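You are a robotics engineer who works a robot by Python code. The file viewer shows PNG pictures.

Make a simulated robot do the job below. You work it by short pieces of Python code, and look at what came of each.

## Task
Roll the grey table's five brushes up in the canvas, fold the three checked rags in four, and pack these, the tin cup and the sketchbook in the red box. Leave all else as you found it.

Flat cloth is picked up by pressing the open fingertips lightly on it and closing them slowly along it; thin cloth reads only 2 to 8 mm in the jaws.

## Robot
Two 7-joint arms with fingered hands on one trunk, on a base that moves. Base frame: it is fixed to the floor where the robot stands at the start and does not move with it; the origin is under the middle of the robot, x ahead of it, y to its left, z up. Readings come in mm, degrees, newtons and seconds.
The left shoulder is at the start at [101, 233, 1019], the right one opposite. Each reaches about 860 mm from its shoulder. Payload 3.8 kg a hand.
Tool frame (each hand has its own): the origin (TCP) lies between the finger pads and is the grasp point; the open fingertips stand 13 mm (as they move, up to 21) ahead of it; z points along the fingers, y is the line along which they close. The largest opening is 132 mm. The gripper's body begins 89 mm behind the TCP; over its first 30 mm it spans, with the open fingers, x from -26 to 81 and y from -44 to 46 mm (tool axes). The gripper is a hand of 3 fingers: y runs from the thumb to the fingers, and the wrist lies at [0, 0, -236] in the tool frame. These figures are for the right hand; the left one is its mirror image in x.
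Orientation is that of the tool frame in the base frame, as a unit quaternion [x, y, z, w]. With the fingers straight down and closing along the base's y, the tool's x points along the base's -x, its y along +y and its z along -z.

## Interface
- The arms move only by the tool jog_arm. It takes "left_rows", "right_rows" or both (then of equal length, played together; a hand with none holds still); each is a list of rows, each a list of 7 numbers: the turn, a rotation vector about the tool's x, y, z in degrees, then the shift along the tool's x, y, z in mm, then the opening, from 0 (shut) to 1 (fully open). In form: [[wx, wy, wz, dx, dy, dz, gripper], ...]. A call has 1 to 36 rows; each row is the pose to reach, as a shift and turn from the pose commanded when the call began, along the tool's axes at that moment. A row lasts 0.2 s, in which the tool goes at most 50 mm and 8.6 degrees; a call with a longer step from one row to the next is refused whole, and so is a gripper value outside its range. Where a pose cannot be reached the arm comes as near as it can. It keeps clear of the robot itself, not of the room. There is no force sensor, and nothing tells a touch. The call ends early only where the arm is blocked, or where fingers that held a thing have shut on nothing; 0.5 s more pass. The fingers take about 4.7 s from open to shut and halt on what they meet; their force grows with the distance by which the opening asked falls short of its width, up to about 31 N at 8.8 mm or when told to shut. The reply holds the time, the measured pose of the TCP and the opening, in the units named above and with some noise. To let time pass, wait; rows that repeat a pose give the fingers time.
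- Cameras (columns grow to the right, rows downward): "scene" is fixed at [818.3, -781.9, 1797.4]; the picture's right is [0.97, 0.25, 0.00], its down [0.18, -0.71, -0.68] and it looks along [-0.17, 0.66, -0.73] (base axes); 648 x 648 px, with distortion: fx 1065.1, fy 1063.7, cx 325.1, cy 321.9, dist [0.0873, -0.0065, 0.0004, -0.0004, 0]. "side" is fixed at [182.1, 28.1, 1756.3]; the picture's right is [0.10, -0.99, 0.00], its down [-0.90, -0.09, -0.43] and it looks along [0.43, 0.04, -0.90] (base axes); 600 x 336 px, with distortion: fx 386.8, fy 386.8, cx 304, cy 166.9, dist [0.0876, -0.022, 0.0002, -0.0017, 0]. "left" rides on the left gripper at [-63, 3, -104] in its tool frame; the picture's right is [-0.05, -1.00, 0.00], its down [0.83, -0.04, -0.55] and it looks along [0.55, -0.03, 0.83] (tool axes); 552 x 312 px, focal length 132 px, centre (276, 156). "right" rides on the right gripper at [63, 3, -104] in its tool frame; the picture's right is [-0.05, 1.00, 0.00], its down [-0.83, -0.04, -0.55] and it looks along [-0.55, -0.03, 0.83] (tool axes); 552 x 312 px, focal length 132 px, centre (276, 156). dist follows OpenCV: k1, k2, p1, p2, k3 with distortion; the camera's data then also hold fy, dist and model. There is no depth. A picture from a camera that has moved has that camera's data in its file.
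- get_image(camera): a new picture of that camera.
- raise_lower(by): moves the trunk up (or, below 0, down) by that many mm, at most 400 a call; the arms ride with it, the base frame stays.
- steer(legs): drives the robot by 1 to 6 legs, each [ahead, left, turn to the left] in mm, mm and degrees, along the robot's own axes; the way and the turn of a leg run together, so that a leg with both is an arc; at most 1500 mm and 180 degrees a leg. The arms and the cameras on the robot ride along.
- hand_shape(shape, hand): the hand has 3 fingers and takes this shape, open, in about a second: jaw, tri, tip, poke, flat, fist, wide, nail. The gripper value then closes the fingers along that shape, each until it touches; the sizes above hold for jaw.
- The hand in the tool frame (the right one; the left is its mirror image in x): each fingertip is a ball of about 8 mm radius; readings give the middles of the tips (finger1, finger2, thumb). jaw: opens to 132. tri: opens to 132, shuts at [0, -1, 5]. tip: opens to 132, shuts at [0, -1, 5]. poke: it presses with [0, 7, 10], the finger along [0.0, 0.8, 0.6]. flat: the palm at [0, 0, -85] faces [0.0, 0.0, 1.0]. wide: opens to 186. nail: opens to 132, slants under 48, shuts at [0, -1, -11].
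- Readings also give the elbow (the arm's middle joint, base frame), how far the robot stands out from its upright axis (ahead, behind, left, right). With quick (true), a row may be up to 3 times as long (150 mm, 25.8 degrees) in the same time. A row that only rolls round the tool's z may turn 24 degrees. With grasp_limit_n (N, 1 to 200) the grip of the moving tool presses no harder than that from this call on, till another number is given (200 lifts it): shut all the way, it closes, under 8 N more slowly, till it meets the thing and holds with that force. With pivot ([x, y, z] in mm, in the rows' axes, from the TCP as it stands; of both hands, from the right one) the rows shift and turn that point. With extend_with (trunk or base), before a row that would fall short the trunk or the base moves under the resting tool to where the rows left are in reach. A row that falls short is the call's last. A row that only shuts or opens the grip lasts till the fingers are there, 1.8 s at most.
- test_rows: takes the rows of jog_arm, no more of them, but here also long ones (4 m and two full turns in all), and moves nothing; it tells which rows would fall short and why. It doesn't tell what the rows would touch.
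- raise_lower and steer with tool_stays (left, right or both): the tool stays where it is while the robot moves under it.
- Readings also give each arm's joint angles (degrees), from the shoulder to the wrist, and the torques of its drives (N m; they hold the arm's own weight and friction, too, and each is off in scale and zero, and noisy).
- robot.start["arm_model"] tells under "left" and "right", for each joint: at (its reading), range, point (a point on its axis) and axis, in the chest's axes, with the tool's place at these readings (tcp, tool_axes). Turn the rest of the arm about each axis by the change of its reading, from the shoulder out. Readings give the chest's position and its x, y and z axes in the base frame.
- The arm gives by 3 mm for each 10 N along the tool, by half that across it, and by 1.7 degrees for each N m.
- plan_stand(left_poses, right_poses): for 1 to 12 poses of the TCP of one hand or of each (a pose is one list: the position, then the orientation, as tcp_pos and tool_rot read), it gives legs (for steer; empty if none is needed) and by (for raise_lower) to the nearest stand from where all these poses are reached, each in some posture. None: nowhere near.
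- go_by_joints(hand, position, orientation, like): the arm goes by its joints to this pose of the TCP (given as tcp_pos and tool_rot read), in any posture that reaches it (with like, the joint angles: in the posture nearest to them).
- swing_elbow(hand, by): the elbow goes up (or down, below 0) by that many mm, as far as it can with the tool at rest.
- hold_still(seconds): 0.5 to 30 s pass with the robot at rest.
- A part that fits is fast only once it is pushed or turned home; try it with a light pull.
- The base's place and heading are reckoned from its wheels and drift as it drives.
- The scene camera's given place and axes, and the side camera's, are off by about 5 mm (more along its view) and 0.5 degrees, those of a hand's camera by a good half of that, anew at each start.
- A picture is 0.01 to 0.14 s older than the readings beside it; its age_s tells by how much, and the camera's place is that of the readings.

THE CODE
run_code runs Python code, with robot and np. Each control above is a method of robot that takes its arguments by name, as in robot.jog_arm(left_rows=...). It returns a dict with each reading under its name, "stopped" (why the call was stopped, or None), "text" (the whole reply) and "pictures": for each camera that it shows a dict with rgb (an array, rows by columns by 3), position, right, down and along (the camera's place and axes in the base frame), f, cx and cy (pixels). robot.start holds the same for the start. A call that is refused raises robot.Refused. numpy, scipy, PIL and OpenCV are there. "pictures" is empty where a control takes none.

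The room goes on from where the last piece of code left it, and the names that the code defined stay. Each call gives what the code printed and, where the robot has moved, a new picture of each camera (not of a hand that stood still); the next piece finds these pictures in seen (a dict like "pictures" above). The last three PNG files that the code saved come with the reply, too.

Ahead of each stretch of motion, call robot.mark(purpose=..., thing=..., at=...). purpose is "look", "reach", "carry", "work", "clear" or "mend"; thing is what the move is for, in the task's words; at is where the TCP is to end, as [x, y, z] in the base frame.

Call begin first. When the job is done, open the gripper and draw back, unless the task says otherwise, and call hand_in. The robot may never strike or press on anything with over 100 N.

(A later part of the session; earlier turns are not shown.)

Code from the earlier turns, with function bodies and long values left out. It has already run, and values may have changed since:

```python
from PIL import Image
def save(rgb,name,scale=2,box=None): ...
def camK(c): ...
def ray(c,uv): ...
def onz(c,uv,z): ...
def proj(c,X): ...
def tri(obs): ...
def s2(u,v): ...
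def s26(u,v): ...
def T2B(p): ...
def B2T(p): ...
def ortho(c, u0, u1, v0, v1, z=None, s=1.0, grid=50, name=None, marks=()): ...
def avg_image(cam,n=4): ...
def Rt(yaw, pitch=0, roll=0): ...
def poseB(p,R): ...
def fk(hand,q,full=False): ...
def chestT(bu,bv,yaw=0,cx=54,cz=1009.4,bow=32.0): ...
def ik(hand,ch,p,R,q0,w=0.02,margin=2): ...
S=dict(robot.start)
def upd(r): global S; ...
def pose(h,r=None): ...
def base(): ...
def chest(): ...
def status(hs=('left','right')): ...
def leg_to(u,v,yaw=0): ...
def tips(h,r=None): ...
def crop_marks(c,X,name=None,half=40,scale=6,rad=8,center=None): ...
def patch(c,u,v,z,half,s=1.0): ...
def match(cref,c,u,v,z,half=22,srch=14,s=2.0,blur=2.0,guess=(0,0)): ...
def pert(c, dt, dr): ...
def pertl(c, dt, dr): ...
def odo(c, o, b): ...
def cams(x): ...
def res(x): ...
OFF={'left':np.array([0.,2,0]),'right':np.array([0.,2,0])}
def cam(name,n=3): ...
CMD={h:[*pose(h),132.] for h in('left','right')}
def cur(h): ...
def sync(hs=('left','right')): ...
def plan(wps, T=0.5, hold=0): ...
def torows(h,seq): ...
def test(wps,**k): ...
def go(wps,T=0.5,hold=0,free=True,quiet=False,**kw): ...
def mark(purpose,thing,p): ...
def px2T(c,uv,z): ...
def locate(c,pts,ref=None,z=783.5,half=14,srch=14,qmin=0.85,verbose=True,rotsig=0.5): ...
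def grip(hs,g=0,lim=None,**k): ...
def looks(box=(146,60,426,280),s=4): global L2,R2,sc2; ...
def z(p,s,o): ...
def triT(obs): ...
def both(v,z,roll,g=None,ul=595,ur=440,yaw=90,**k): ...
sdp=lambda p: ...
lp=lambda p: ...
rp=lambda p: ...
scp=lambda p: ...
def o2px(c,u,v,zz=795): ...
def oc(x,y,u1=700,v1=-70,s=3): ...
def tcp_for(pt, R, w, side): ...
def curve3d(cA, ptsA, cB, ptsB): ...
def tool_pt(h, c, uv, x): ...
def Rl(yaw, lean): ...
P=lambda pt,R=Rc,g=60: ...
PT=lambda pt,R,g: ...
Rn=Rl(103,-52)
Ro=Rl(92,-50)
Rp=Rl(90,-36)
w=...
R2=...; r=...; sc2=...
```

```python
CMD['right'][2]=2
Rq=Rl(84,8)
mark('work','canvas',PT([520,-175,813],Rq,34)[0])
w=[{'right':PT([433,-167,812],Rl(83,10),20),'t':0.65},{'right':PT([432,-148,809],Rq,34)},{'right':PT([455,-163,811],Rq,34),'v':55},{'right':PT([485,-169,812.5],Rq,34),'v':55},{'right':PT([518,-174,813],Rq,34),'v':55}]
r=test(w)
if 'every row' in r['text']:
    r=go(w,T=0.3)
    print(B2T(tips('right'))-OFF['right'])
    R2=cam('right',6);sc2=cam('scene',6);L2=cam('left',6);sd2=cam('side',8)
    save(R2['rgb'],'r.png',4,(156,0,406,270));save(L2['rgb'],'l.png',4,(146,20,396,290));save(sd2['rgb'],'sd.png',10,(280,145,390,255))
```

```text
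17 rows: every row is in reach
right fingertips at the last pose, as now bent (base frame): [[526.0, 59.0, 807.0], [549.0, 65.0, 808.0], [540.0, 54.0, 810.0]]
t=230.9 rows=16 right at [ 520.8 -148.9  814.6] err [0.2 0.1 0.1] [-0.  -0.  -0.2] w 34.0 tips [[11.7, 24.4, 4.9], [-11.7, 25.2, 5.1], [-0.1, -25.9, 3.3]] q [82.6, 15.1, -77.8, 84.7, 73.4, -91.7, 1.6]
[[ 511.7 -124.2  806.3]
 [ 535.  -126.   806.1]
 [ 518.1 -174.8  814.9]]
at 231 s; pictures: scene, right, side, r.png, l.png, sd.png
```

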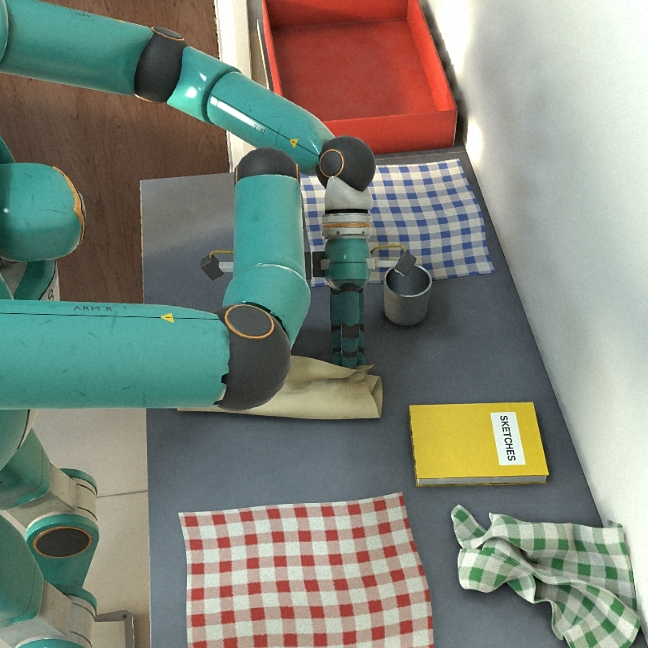

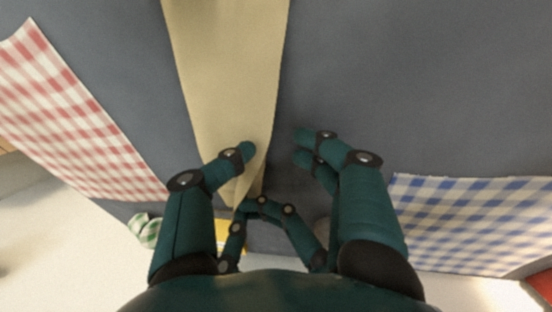

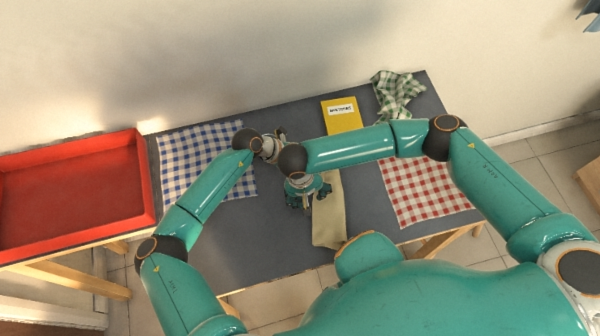

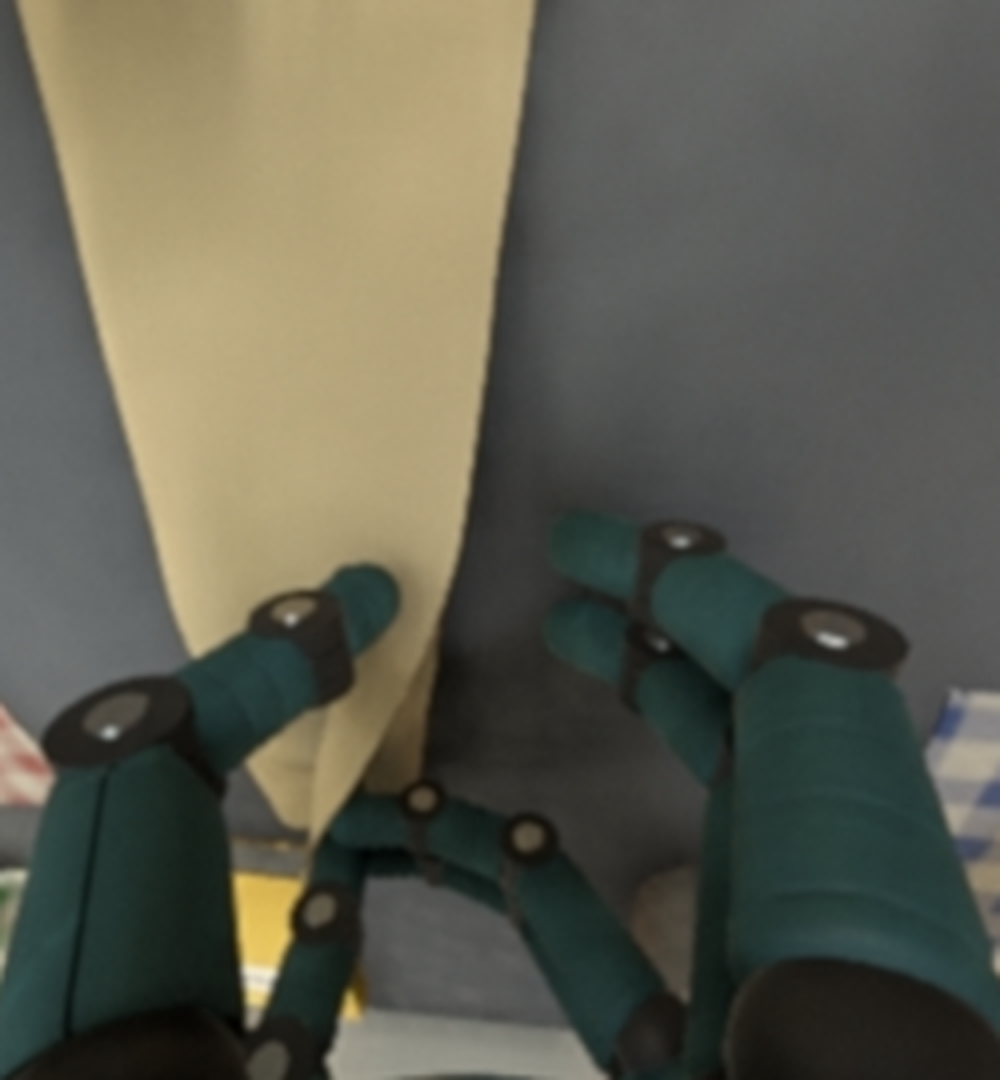

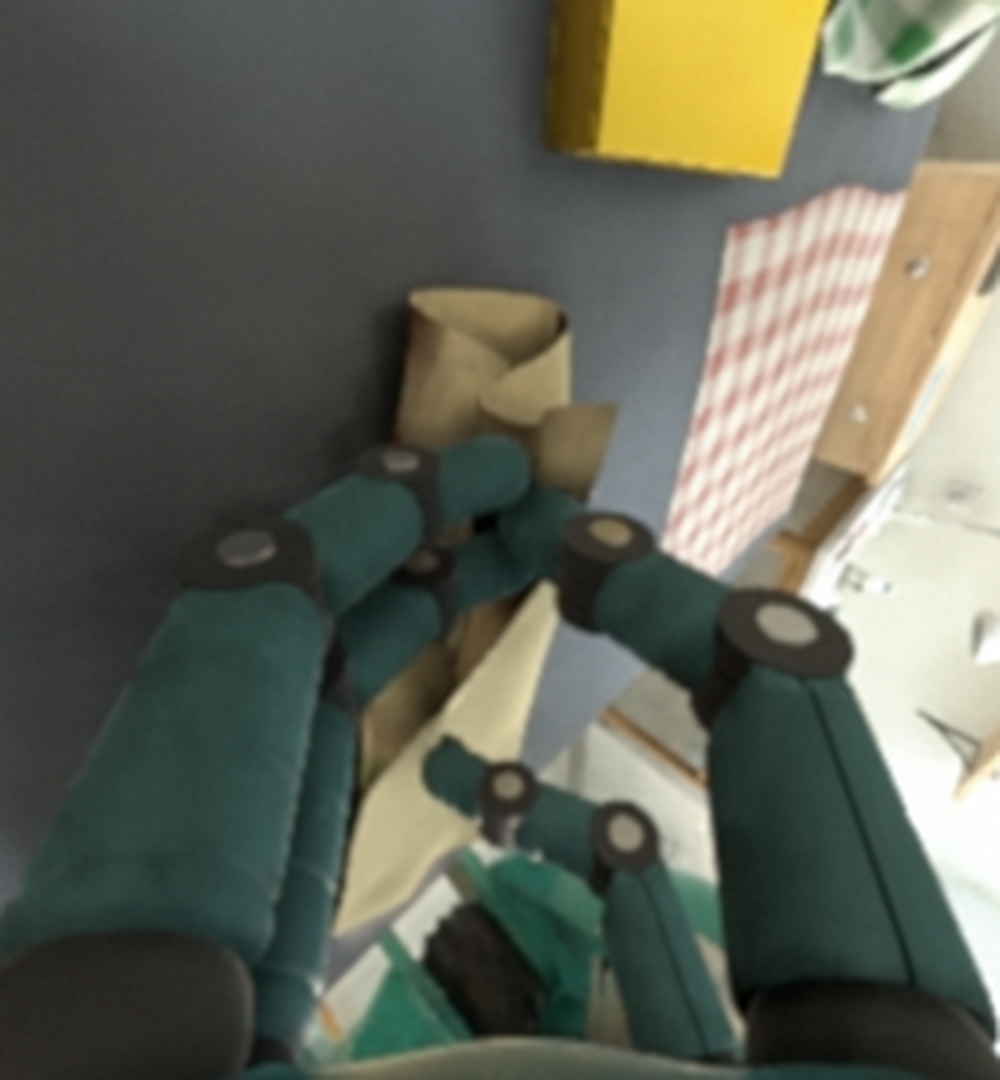

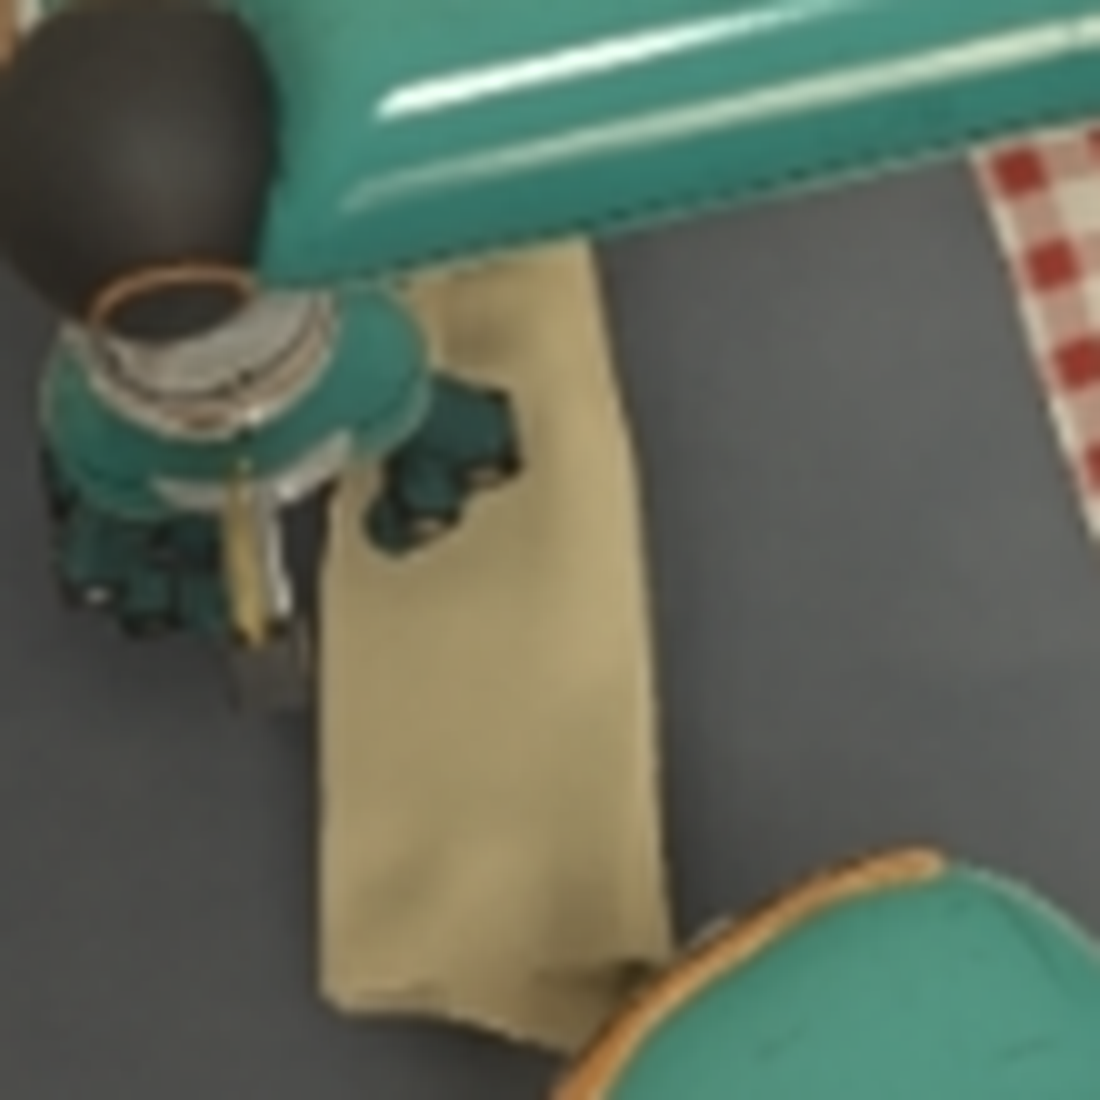

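```python
CMD['left'][2]=2
mark('clear','canvas',[600,10,900])
w=[{'left':([607,-196,826],None,22),'t':0.7},{'left':([610,-160,862],Rl(86,42),30),'right':PT([528,-186,815],Rq,34),'v':110},{'left':([600,10,900],Rl(90,35),40),'right':PT([540,-200,815],Rq,34),'v':200}]
r=test(w)
if 'every row' in r['text']:
    r=go(w,T=0.3)
    R2=cam('right',6);sc2=cam('scene',6);L2=cam('left',6);sd2=cam('side',8)
    save(R2['rgb'],'r.png',4,(156,20,406,290));save(L2['rgb'],'l.png',5,(196,60,396,260));save(sc2['rgb'],'sc.png',6,(220,320,410,450))
```

```text
13 rows: every row is in reach
left fingertips at the last pose, as now bent (base frame): [[564.0, 246.0, 896.0], [543.0, 234.0, 898.0], [556.0, 234.0, 904.0]]
right fingertips at the last pose, as now bent (base frame): [[551.0, 63.0, 808.0], [574.0, 69.0, 808.0], [576.0, 18.0, 816.0]]
t=234.5 rows=12 left at [599.6   9.8 900.3] err [-0.4 -0.2  0.3] [-0.  -0.2  0.2] w 39.9 tips [[-11.7, 27.7, 4.8], [12.1, 27.4, 6.0], [-0.2, -28.9, 4.0]] q [51.5, 67.1, -42.0, 97.1, -74.8, 70.1, -58.0]
t=234.5 rows=12 right at [ 542.6 -175.5  815.9] err [-0.  -0.5 -0.6] [-0.  -0.2 -0.2] w 34.0 tips [[11.7, 24.4, 4.9], [-11.7, 25.2, 5.1], [-0.1, -25.9, 3.3]] q [82.2, 19.0, -77.3, 84.8, 73.6, -91.2, -2.2]
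at 235 s; pictures: scene, right, left, side, r.png, l.png, sc.png
```

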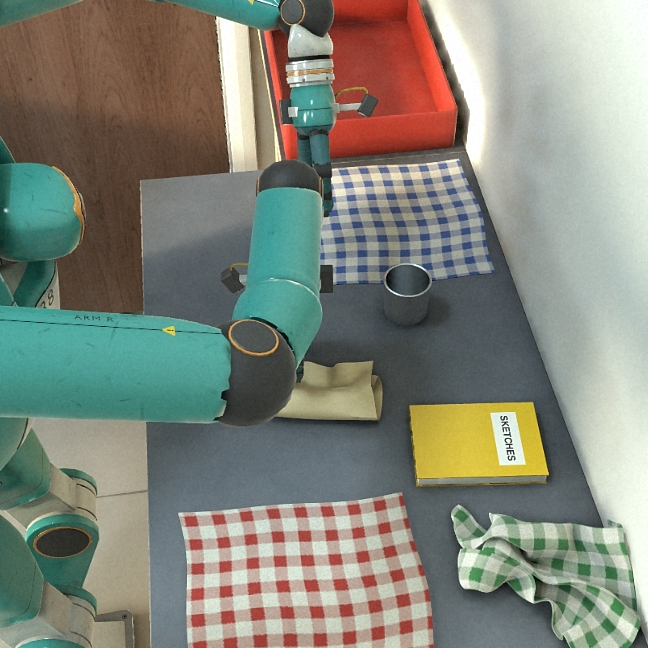

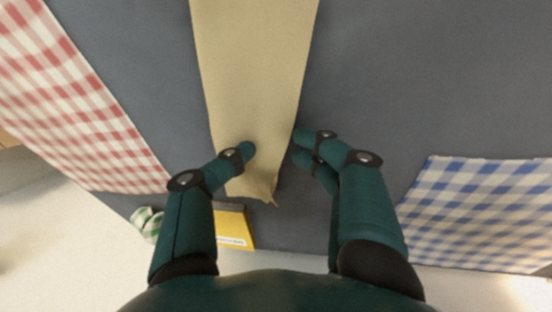

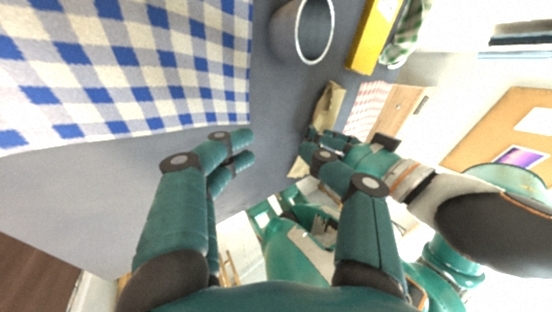

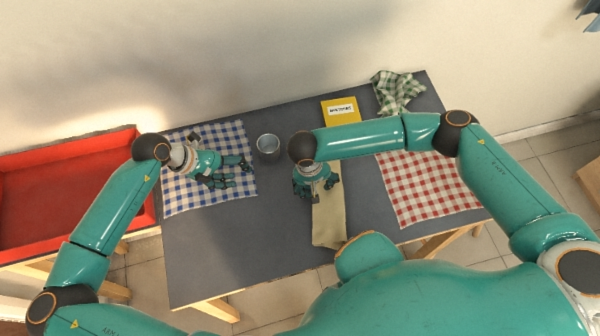

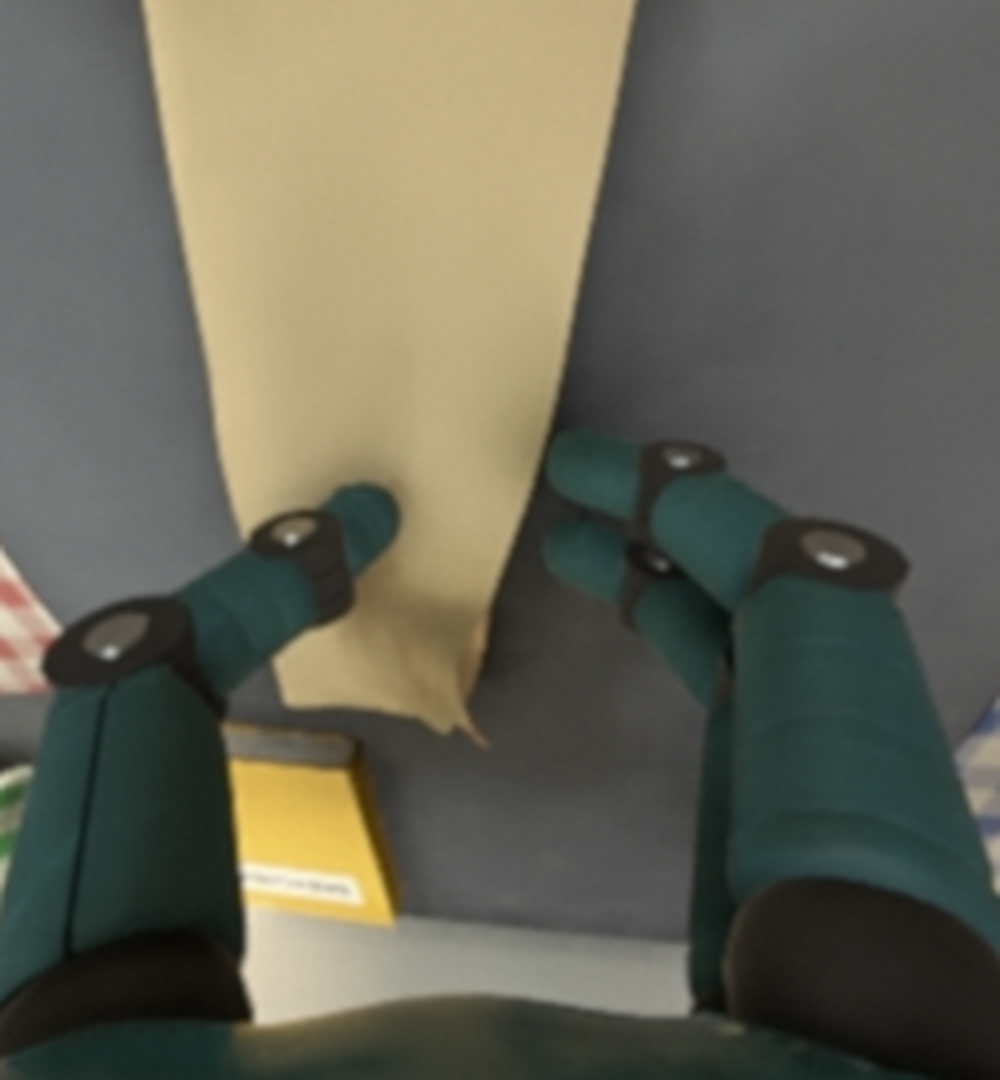

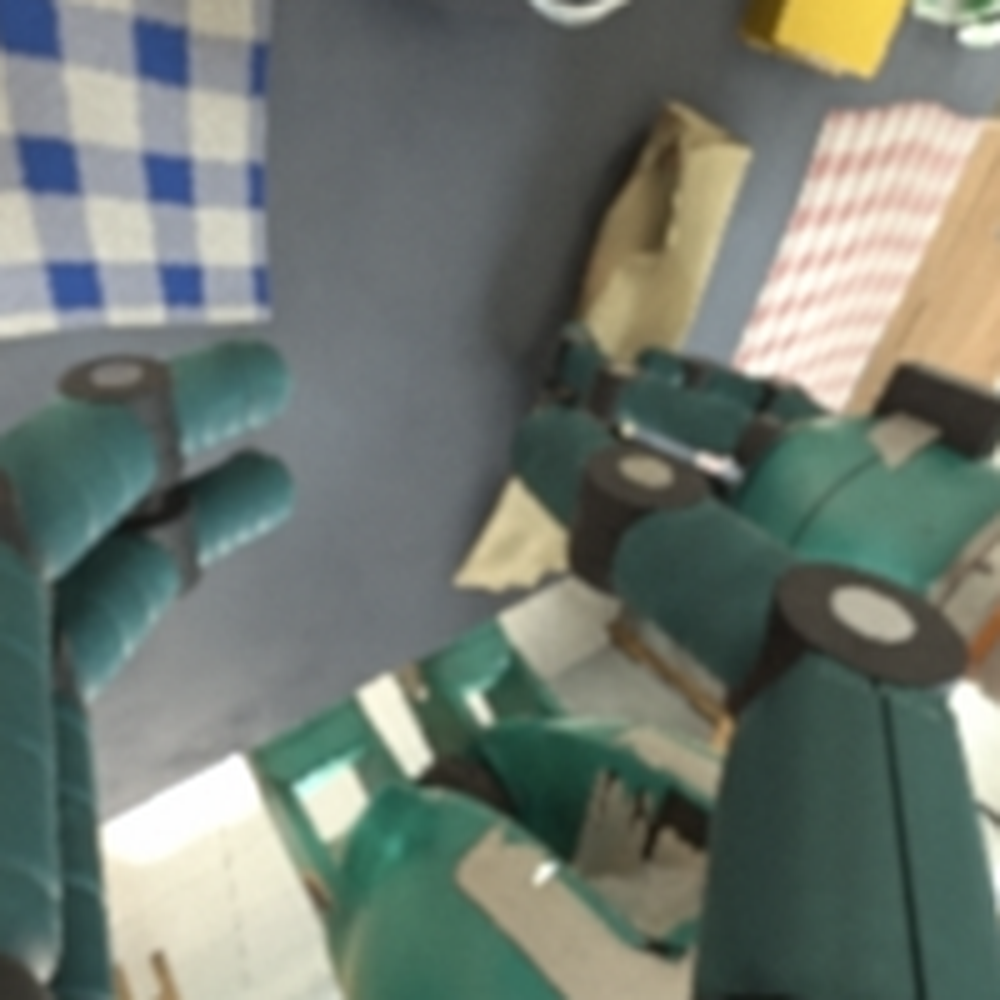

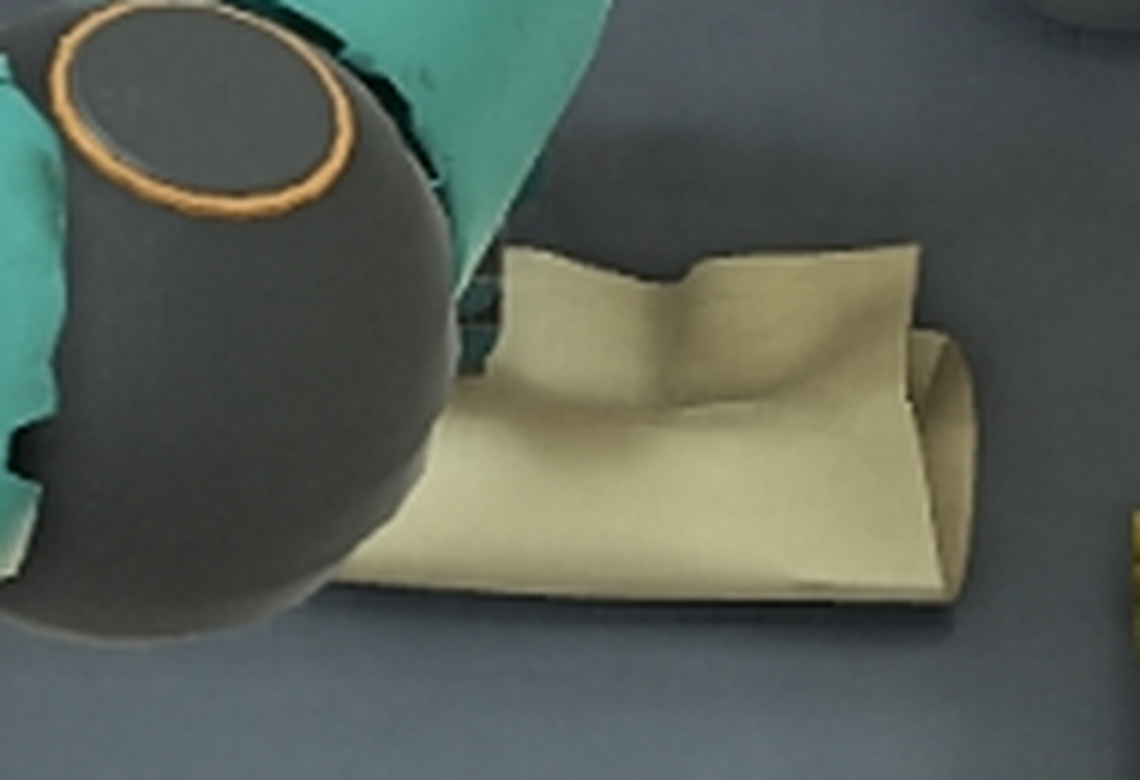

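```python
ortho(sc2,350,880,-660,-330,z=784,s=2,name='os.png');ortho(sd2,350,880,-660,-330,z=784,s=2,name='od.png')
print(S['text'][:1500])
```

```text
t: 234.5
left_tcp_pos: [554.5, 238.4, 903.3]
left_tool_rot: [-0.183, 0.936, -0.295, 0.06]
left_grip_width: 39.9
left_shape: jaw
left_fingertips: [[-11.7, 27.7, 4.8], [12.1, 27.4, 6.0], [-0.2, -28.9, 4.0]]
left_joint angles: [51.5, 67.1, -42.0, 97.1, -74.8, 70.1, -58.0]
left_joint torques: [13.37, 10.22, 8.2, 1.15, 0.26, -0.27, -0.06]
left_elbow: [207.0, 413.0, 1101.0]
right_tcp_pos: [569.0, 42.8, 815.9]
right_tool_rot: [-0.137, 0.988, -0.069, 0.011]
right_grip_width: 34.0
right_shape: jaw
right_fingertips: [[11.7, 24.4, 4.9], [-11.7, 25.2, 5.1], [-0.1, -25.9, 3.3]]
right_joint angles: [82.2, 19.0, -77.3, 84.8, 73.6, -91.2, -2.2]
right_joint torques: [15.46, 2.31, 6.48, 1.0, 0.05, -0.12, 0.01]
right_elbow: [601.0, -218.9, 1093.0]
left joints allow a turn about the tool's z of: [110.0, -240.0]
right joints allow a turn about the tool's z of: [190.0, -170.0]
trunk travel left (down, up): [-473.0, 9.0]
robot x, y, heading: [200.7, -124.7, 21.6]
stands out: [550.0, 280.0, 570.0, 320.0]
chest position: [188.8, -131.0, 1176.6]
chest axes: [[0.9191, 0.3579, -0.1645], [-0.3629, 0.9318, 0.0001], [0.1533, 0.0596, 0.9864]]
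at 235 s; pictures: os.png, od.png
```

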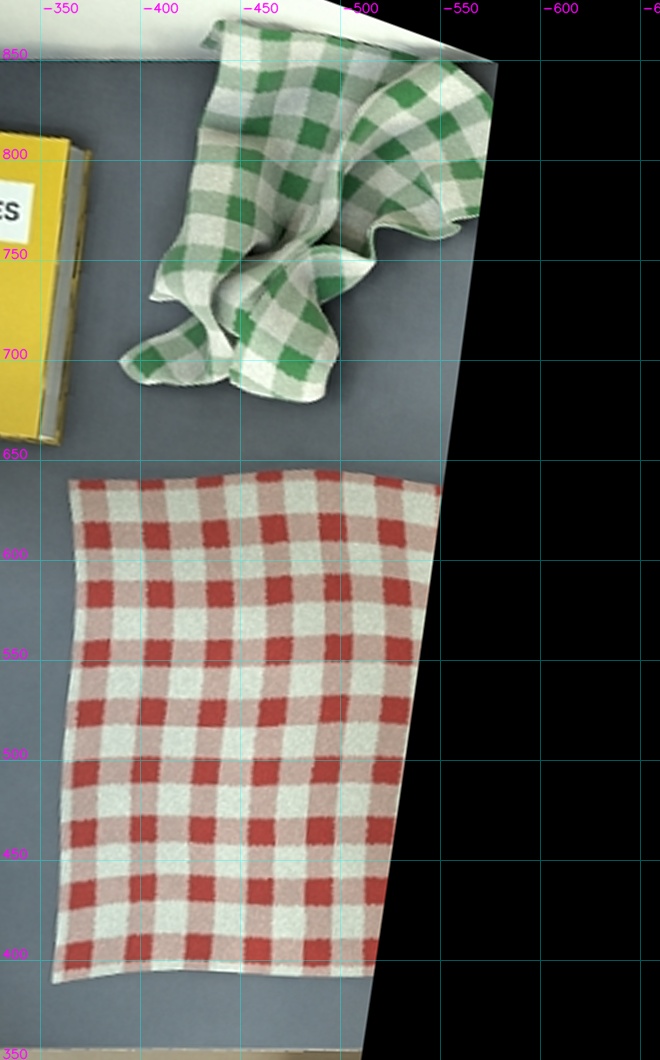

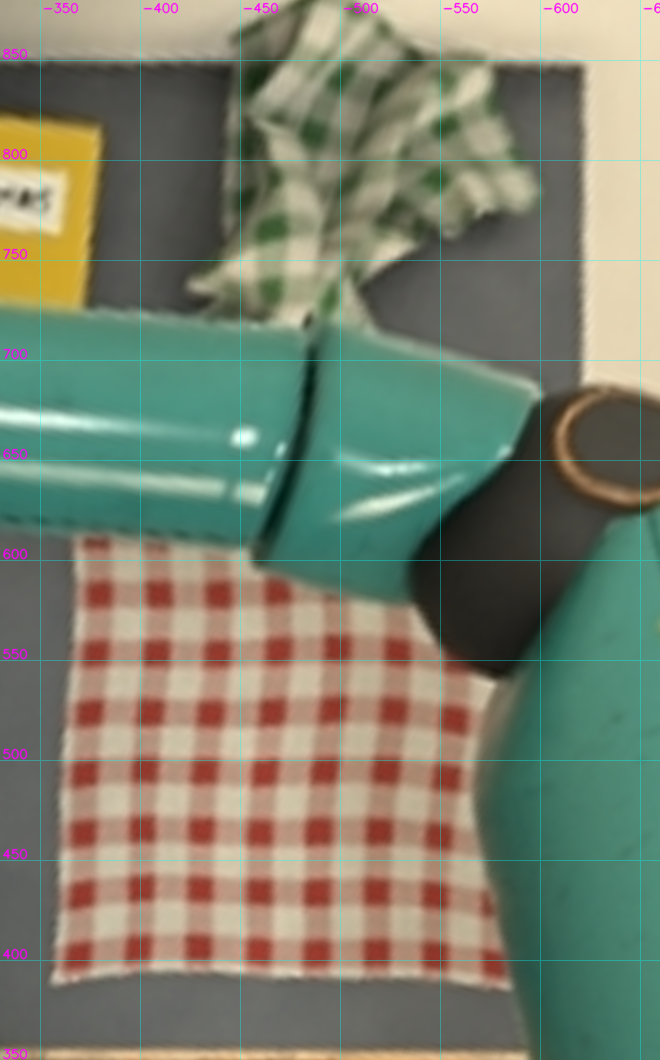

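```python
R180=Rl(180,-1.5)
mark('work','canvas',PT([612,-186,809],Rq,34)[0])
w1=[{'right':PT([580,-203,814],Rq,34),'v':70},{'right':PT([606,-197,811],Rq,34),'v':60},{'right':PT([612,-184,808],Rq,34),'v':50},{'right':([612,-160,845],Rq,36),'v':120}]
w2=[{'right':([560,-400,880],Rl(135,2),42),'left':([550,-170,895],Rl(135,15),44)},{'right':([513,-593,835],R180,46),'left':([516,-384,835],R180,46)},{'right':([513,-593,802],R180,46),'left':([516,-384,802],R180,46),'v':90}]
w3=[{'right':([585,-510,935],R180,46),'left':([588,-301,935],R180,46)},{'right':([420,-510,806],Rl(180,35),46),'left':([420,-301,806],Rl(180,35),46)}]
r=test(w1+w2+w3)
```

```text
34 rows: right hand would fall short: row 32, 33, 34 (row 32: joint 4 at its end (1 is at the shoulder); short by 3.0 mm and 1.0 degrees; another posture of the arm reaches the last pose; with extend_with the robot looks for a place from which the rows are in reach)
left fingertips at the last pose, as now bent (base frame): [[481.0, -114.0, 789.0], [490.0, -136.0, 789.0], [529.0, -108.0, 822.0]]
right fingertips at the last pose, as now bent (base frame): [[569.0, -331.0, 788.0], [560.0, -309.0, 788.0], [603.0, -304.0, 818.0]]
at 235 s; pictures: scene, side
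```

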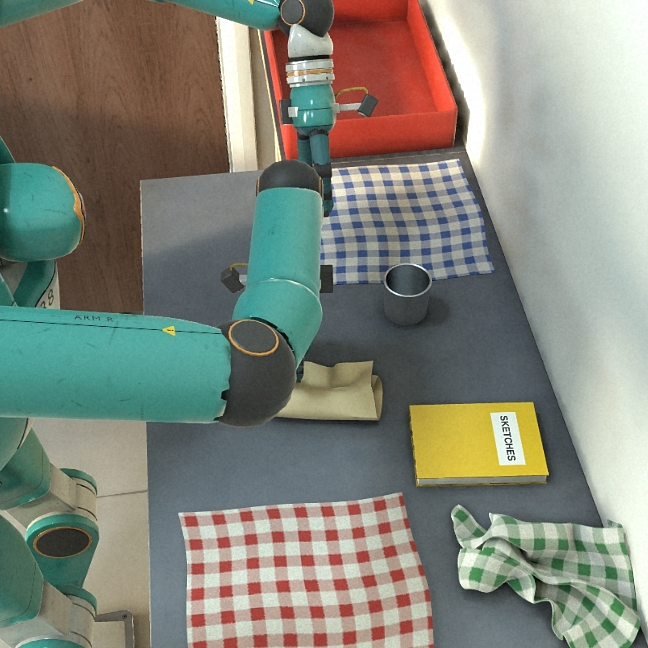

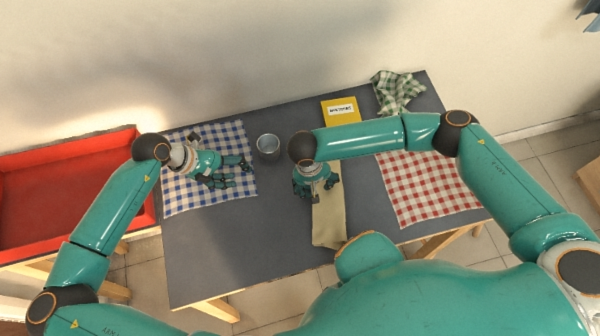

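```python
r=go(w1,T=0.25)
mark('reach','red checked rag',[513,-593,802])
r=go(w2,T=0.4)
R2=cam('right',6);sc2=cam('scene',6);L2=cam('left',6);sd2=cam('side',8)
tl=B2T(tips('left'))-OFF['left'];tr=B2T(tips('right'))-OFF['right'];print(tl,tr)
a=ortho(L2,370,660,-500,-330,z=787,s=3,marks=tl);b=ortho(R2,370,660,-650,-480,z=783,s=3,marks=tr)
Image.fromarray(np.hstack([a,b])).save('o.png');save(sd2['rgb'],'sd.png',5,(280,130,510,260))
```

```text
t=236.7 rows=9 right at [ 612.1 -159.4  844.9] err [ 0.1  0.6 -0.1] [-0.2 -0.2  0.3] w 35.9 tips [[11.7, 25.6, 4.8], [-12.1, 25.8, 5.4], [0.5, -26.2, 4.1]] q [88.2, 13.6, -75.3, 65.2, 77.1, -91.0, -15.8]
t=240.2 rows=16 left at [ 515.3 -384.6  802.2] err [-0.7 -0.6  0.2] [ 0.1  0.2 -0.1] w 44.8 tips [[-11.1, 30.6, 4.1], [12.2, 30.8, 5.2], [0.0, -32.3, 4.0]] q [80.2, -7.1, -65.7, 56.8, -117.2, 89.4, 76.6]
t=240.2 rows=16 right at [ 512.9 -593.1  801.5] err [-0.1 -0.1 -0.5] [ 0.1 -0.   0.2] w 45.0 tips [[12.3, 30.2, 5.7], [-11.6, 29.9, 4.8], [0.2, -32.4, 3.9]] q [60.0, 84.5, -75.3, 106.9, 84.3, -63.9, -143.0]
[[ 484.6 -373.5  799. ]
 [ 484.4 -396.8  797.9]
 [ 547.5 -384.7  797.2]] [[ 482.6 -605.4  796.5]
 [ 482.9 -581.5  797.5]
 [ 545.2 -593.1  796.8]]
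at 240 s; pictures: scene, right, left, side, o.png, sd.png
```

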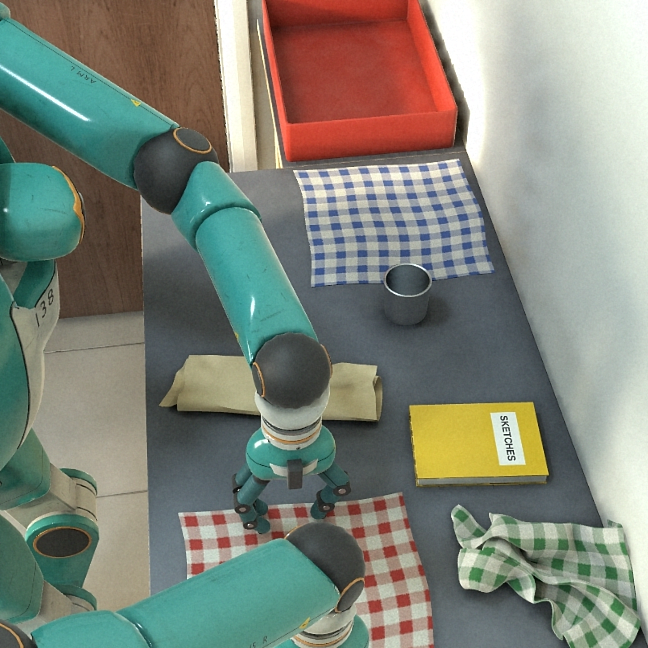

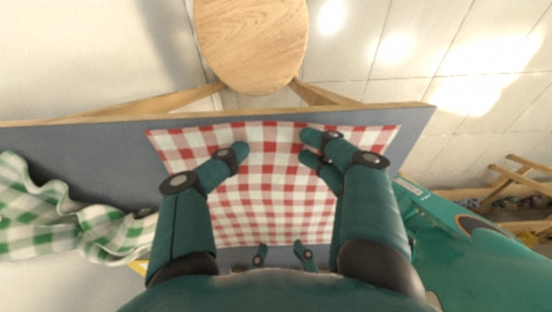

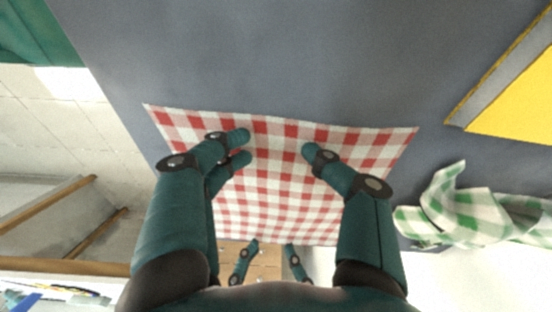

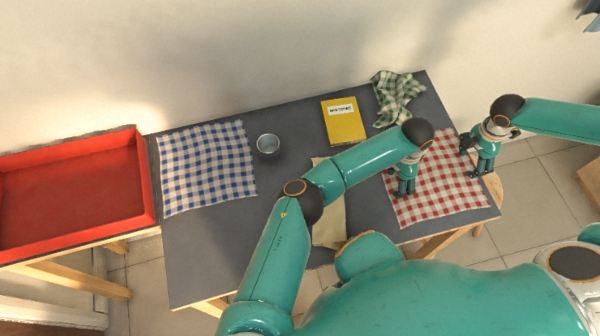

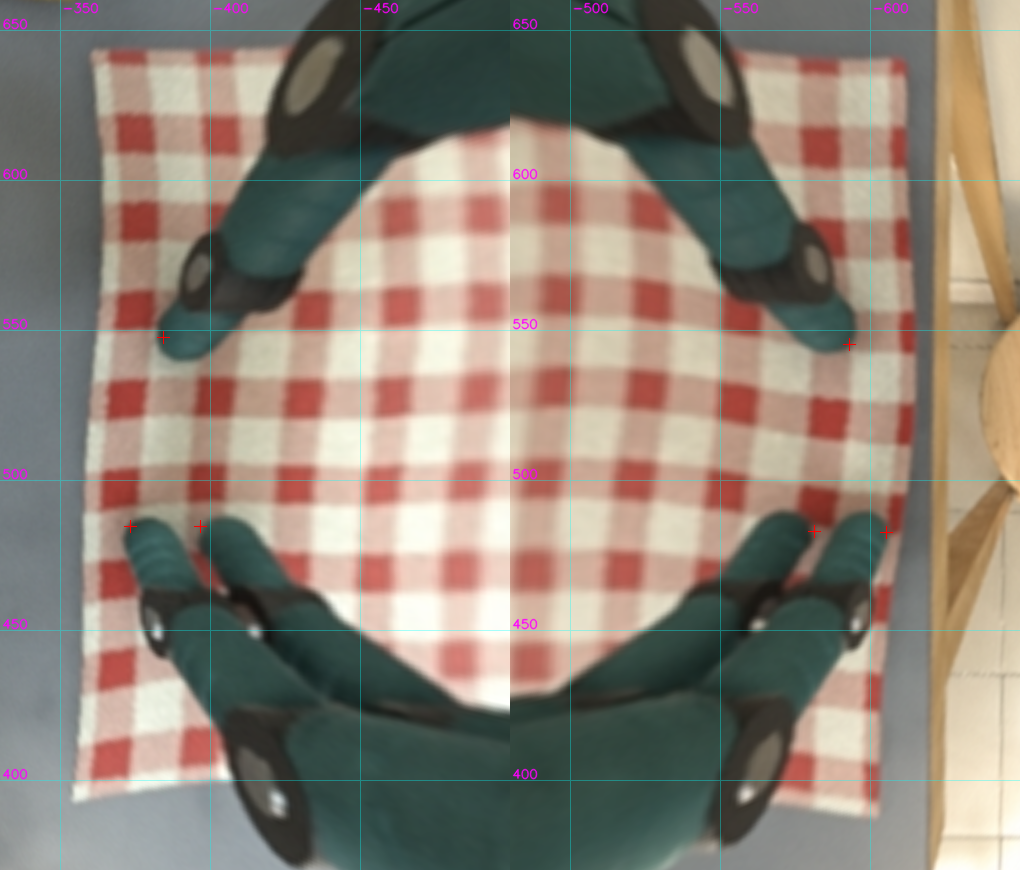

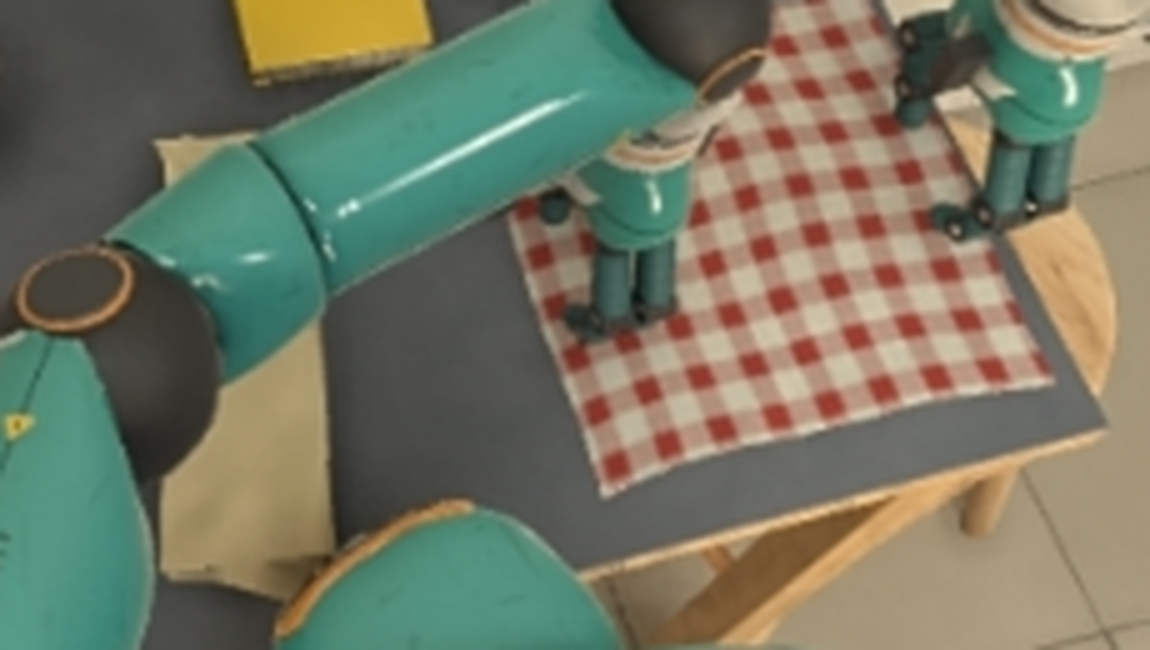

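```python
mark('work','red checked rag',[514,-589,791.5])
def pinch(P,yaw,w0=46,zc=791.5,lim=10,shift=None):
    # P: {hand:(u,v)}; press, close along the cloth, shut
    yw=lambda h: yaw[h] if isinstance(yaw,dict) else yaw
    go([{**{h:([*p,797],Rl(yw(h),-1.5),w0) for h,p in P.items()},'t':0.2},{**{h:([*p,zc],Rl(yw(h),-1.5),w0) for h,p in P.items()},'t':0.25}],T=0.2,free=False)
    sh=lambda h: np.zeros(2) if not shift else np.array(shift.get(h,(0,0)),float)
    go([{**{h:([*(np.array(p)+sh(h)),zc],Rl(yw(h),-3.5),16) for h,p in P.items()},'gv':22}],T=0.0,free=False)
    return grip(list(P),0,lim)
r=pinch({'left':(518,-381),'right':(514,-589)},180)
R2=cam('right',4);sc2=cam('scene',4);L2=cam('left',4)
Image.fromarray(np.vstack([L2['rgb'][60:280,130:430],R2['rgb'][60:280,130:430]])).resize((900,1320),Image.LANCZOS).save('h.png')
```

```text
t=241.3 rows=3 left at [ 518.2 -381.9  795.3] err [ 0.2 -0.9  3.8] [-0.3 -0.3 -0.2] w 45.2 tips [[-11.1, 30.6, 4.1], [12.2, 30.8, 5.2], [-0.5, -31.0, 3.9]] q [79.5, -6.8, -66.3, 56.6, -117.7, 88.3, 76.1]
t=241.3 rows=3 right at [ 514.5 -589.2  794.3] err [ 0.5 -0.2  2.8] [-0.  -0.4  0. ] w 45.0 tips [[12.7, 30.6, 5.9], [-11.6, 29.9, 4.8], [0.3, -31.1, 4.6]] q [59.5, 83.3, -75.5, 106.4, 83.0, -63.3, -142.1]
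t=243.2 rows=7 left at [ 518.3 -381.4  793.2] err [ 0.3 -0.4  1.7] [-0.1 -0.   0. ] w 11.8 tips [[-12.9, 9.8, 4.0], [11.7, 10.3, 4.2], [-0.2, -8.4, 0.7]] q [79.8, -7.5, -65.4, 53.7, -116.1, 88.6, 74.1]
t=243.2 rows=7 right at [ 513.7 -588.7  792.8] err [-0.3  0.3  1.3] [-0.  -0.2  0. ] w 11.6 tips [[12.4, 10.6, 3.9], [-11.8, 9.5, 4.9], [0.4, -9.1, 1.0]] q [60.1, 82.1, -75.6, 104.6, 84.8, -65.4, -143.5]
t=244.1 rows=1 left at [ 518.5 -381.7  793.2] err [ 0.5 -0.7  1.7] [ 0. -0.  0.] w 7.8 tips [[-12.0, 8.4, 3.5], [11.8, 8.3, 3.6], [0.0, -6.8, 0.9]] q [79.9, -7.7, -65.4, 53.5, -116.1, 88.6, 74.1]
t=244.1 rows=1 right at [ 514.1 -588.6  793.1] err [0.1 0.4 1.6] [-0.  -0.2  0. ] w 7.0 tips [[11.9, 8.2, 4.1], [-12.1, 9.4, 3.6], [-0.1, -7.6, 2.0]] q [60.2, 82.1, -75.6, 104.6, 84.8, -65.4, -143.5]
at 244 s; pictures: scene, right, left, side, h.png
```

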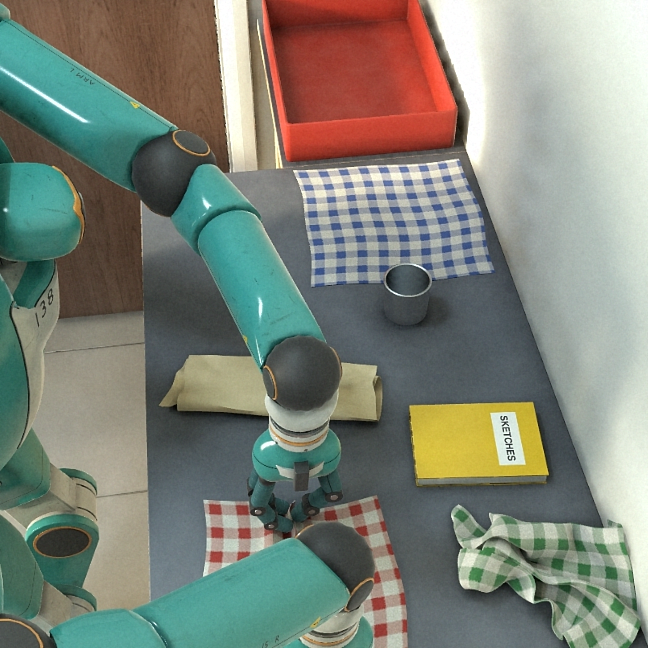

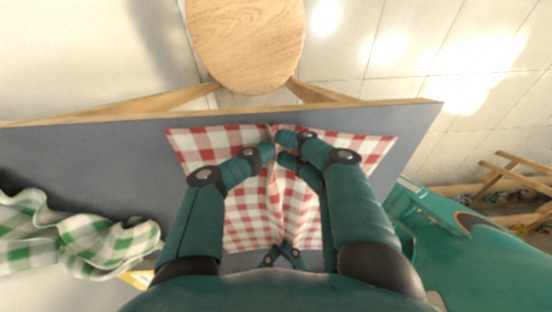

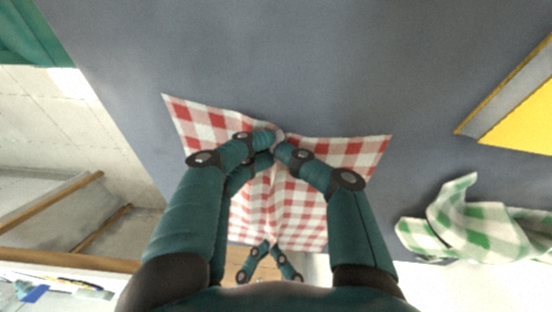

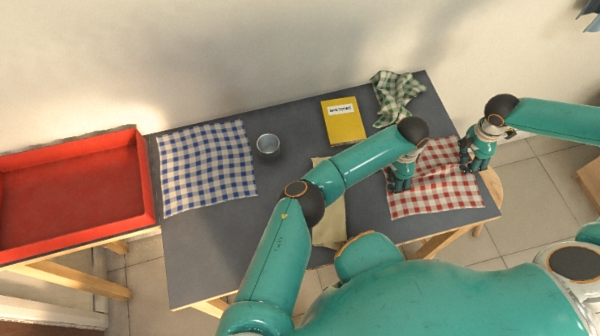

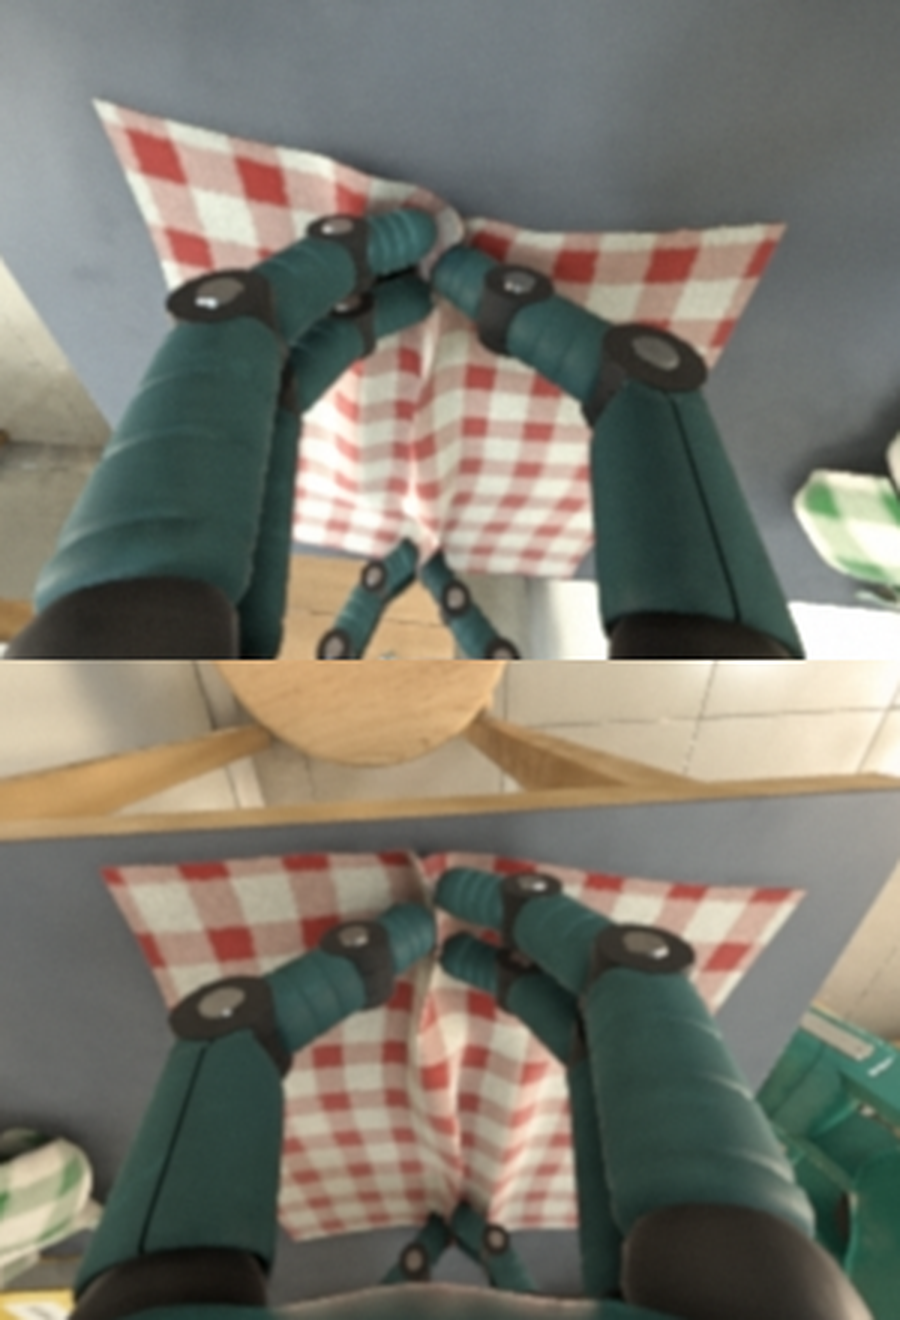

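```python
def two(u,vc,z,lean,g=None,half=105,yaw=180,**k): return {'left':([u,vc+half,z],Rl(yaw,lean),g),'right':([u,vc-half,z],Rl(yaw,lean),g),**k}
mark('work','red checked rag',[442,-491,802])
w=[two(518,-483,830,-2,v=90),two(535,-450,885,0,v=130),two(580,-392,918,2,v=130),two(578,-386,905,4,v=60),two(556,-386,884,8,v=90),two(515,-386,852,13,v=110),two(470,-386,818,18,v=110),two(442,-386,802,20,v=80)]
r=test(w)
if 'every row' in r['text']:
    r=go(w,T=0.4)
    R2=cam('right',4);sc2=cam('scene',4);L2=cam('left',4);sd2=cam('side',6)
    Image.fromarray(np.vstack([L2['rgb'][60:280,130:480],R2['rgb'][60:280,80:430]])).resize((1050,1320),Image.LANCZOS).save('h.png')
    save(sd2['rgb'],'sd.png',6,(320,130,490,260))
```

```text
20 rows: every row is in reach
left fingertips at the last pose, as now bent (base frame): [[507.0, -82.0, 798.0], [516.0, -104.0, 798.0], [524.0, -88.0, 806.0]]
right fingertips at the last pose, as now bent (base frame): [[592.0, -301.0, 795.0], [583.0, -279.0, 795.0], [602.0, -284.0, 803.0]]
t=248.5 rows=20 left at [ 441.4 -281.1  801.7] err [-0.6 -0.1 -0.3] [-0.2  0.3 -0. ] w 6.7 tips [[-12.4, 7.3, 3.8], [12.3, 6.9, 4.2], [0.0, -6.8, 0.9]] q [74.9, 11.5, -83.5, 109.0, -135.4, 97.3, 111.9]
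t=248.5 rows=20 right at [ 441.8 -490.7  802. ] err [-0.2  0.3  0. ] [ 0.1  0.3 -0.1] w 5.3 tips [[11.9, 8.2, 4.1], [-12.1, 9.4, 3.6], [-0.1, -7.6, 2.0]] q [50.8, 86.0, -79.3, 141.6, 34.9, -62.0, -95.6]
at 248 s; pictures: scene, right, left, side, h.png, sd.png
```

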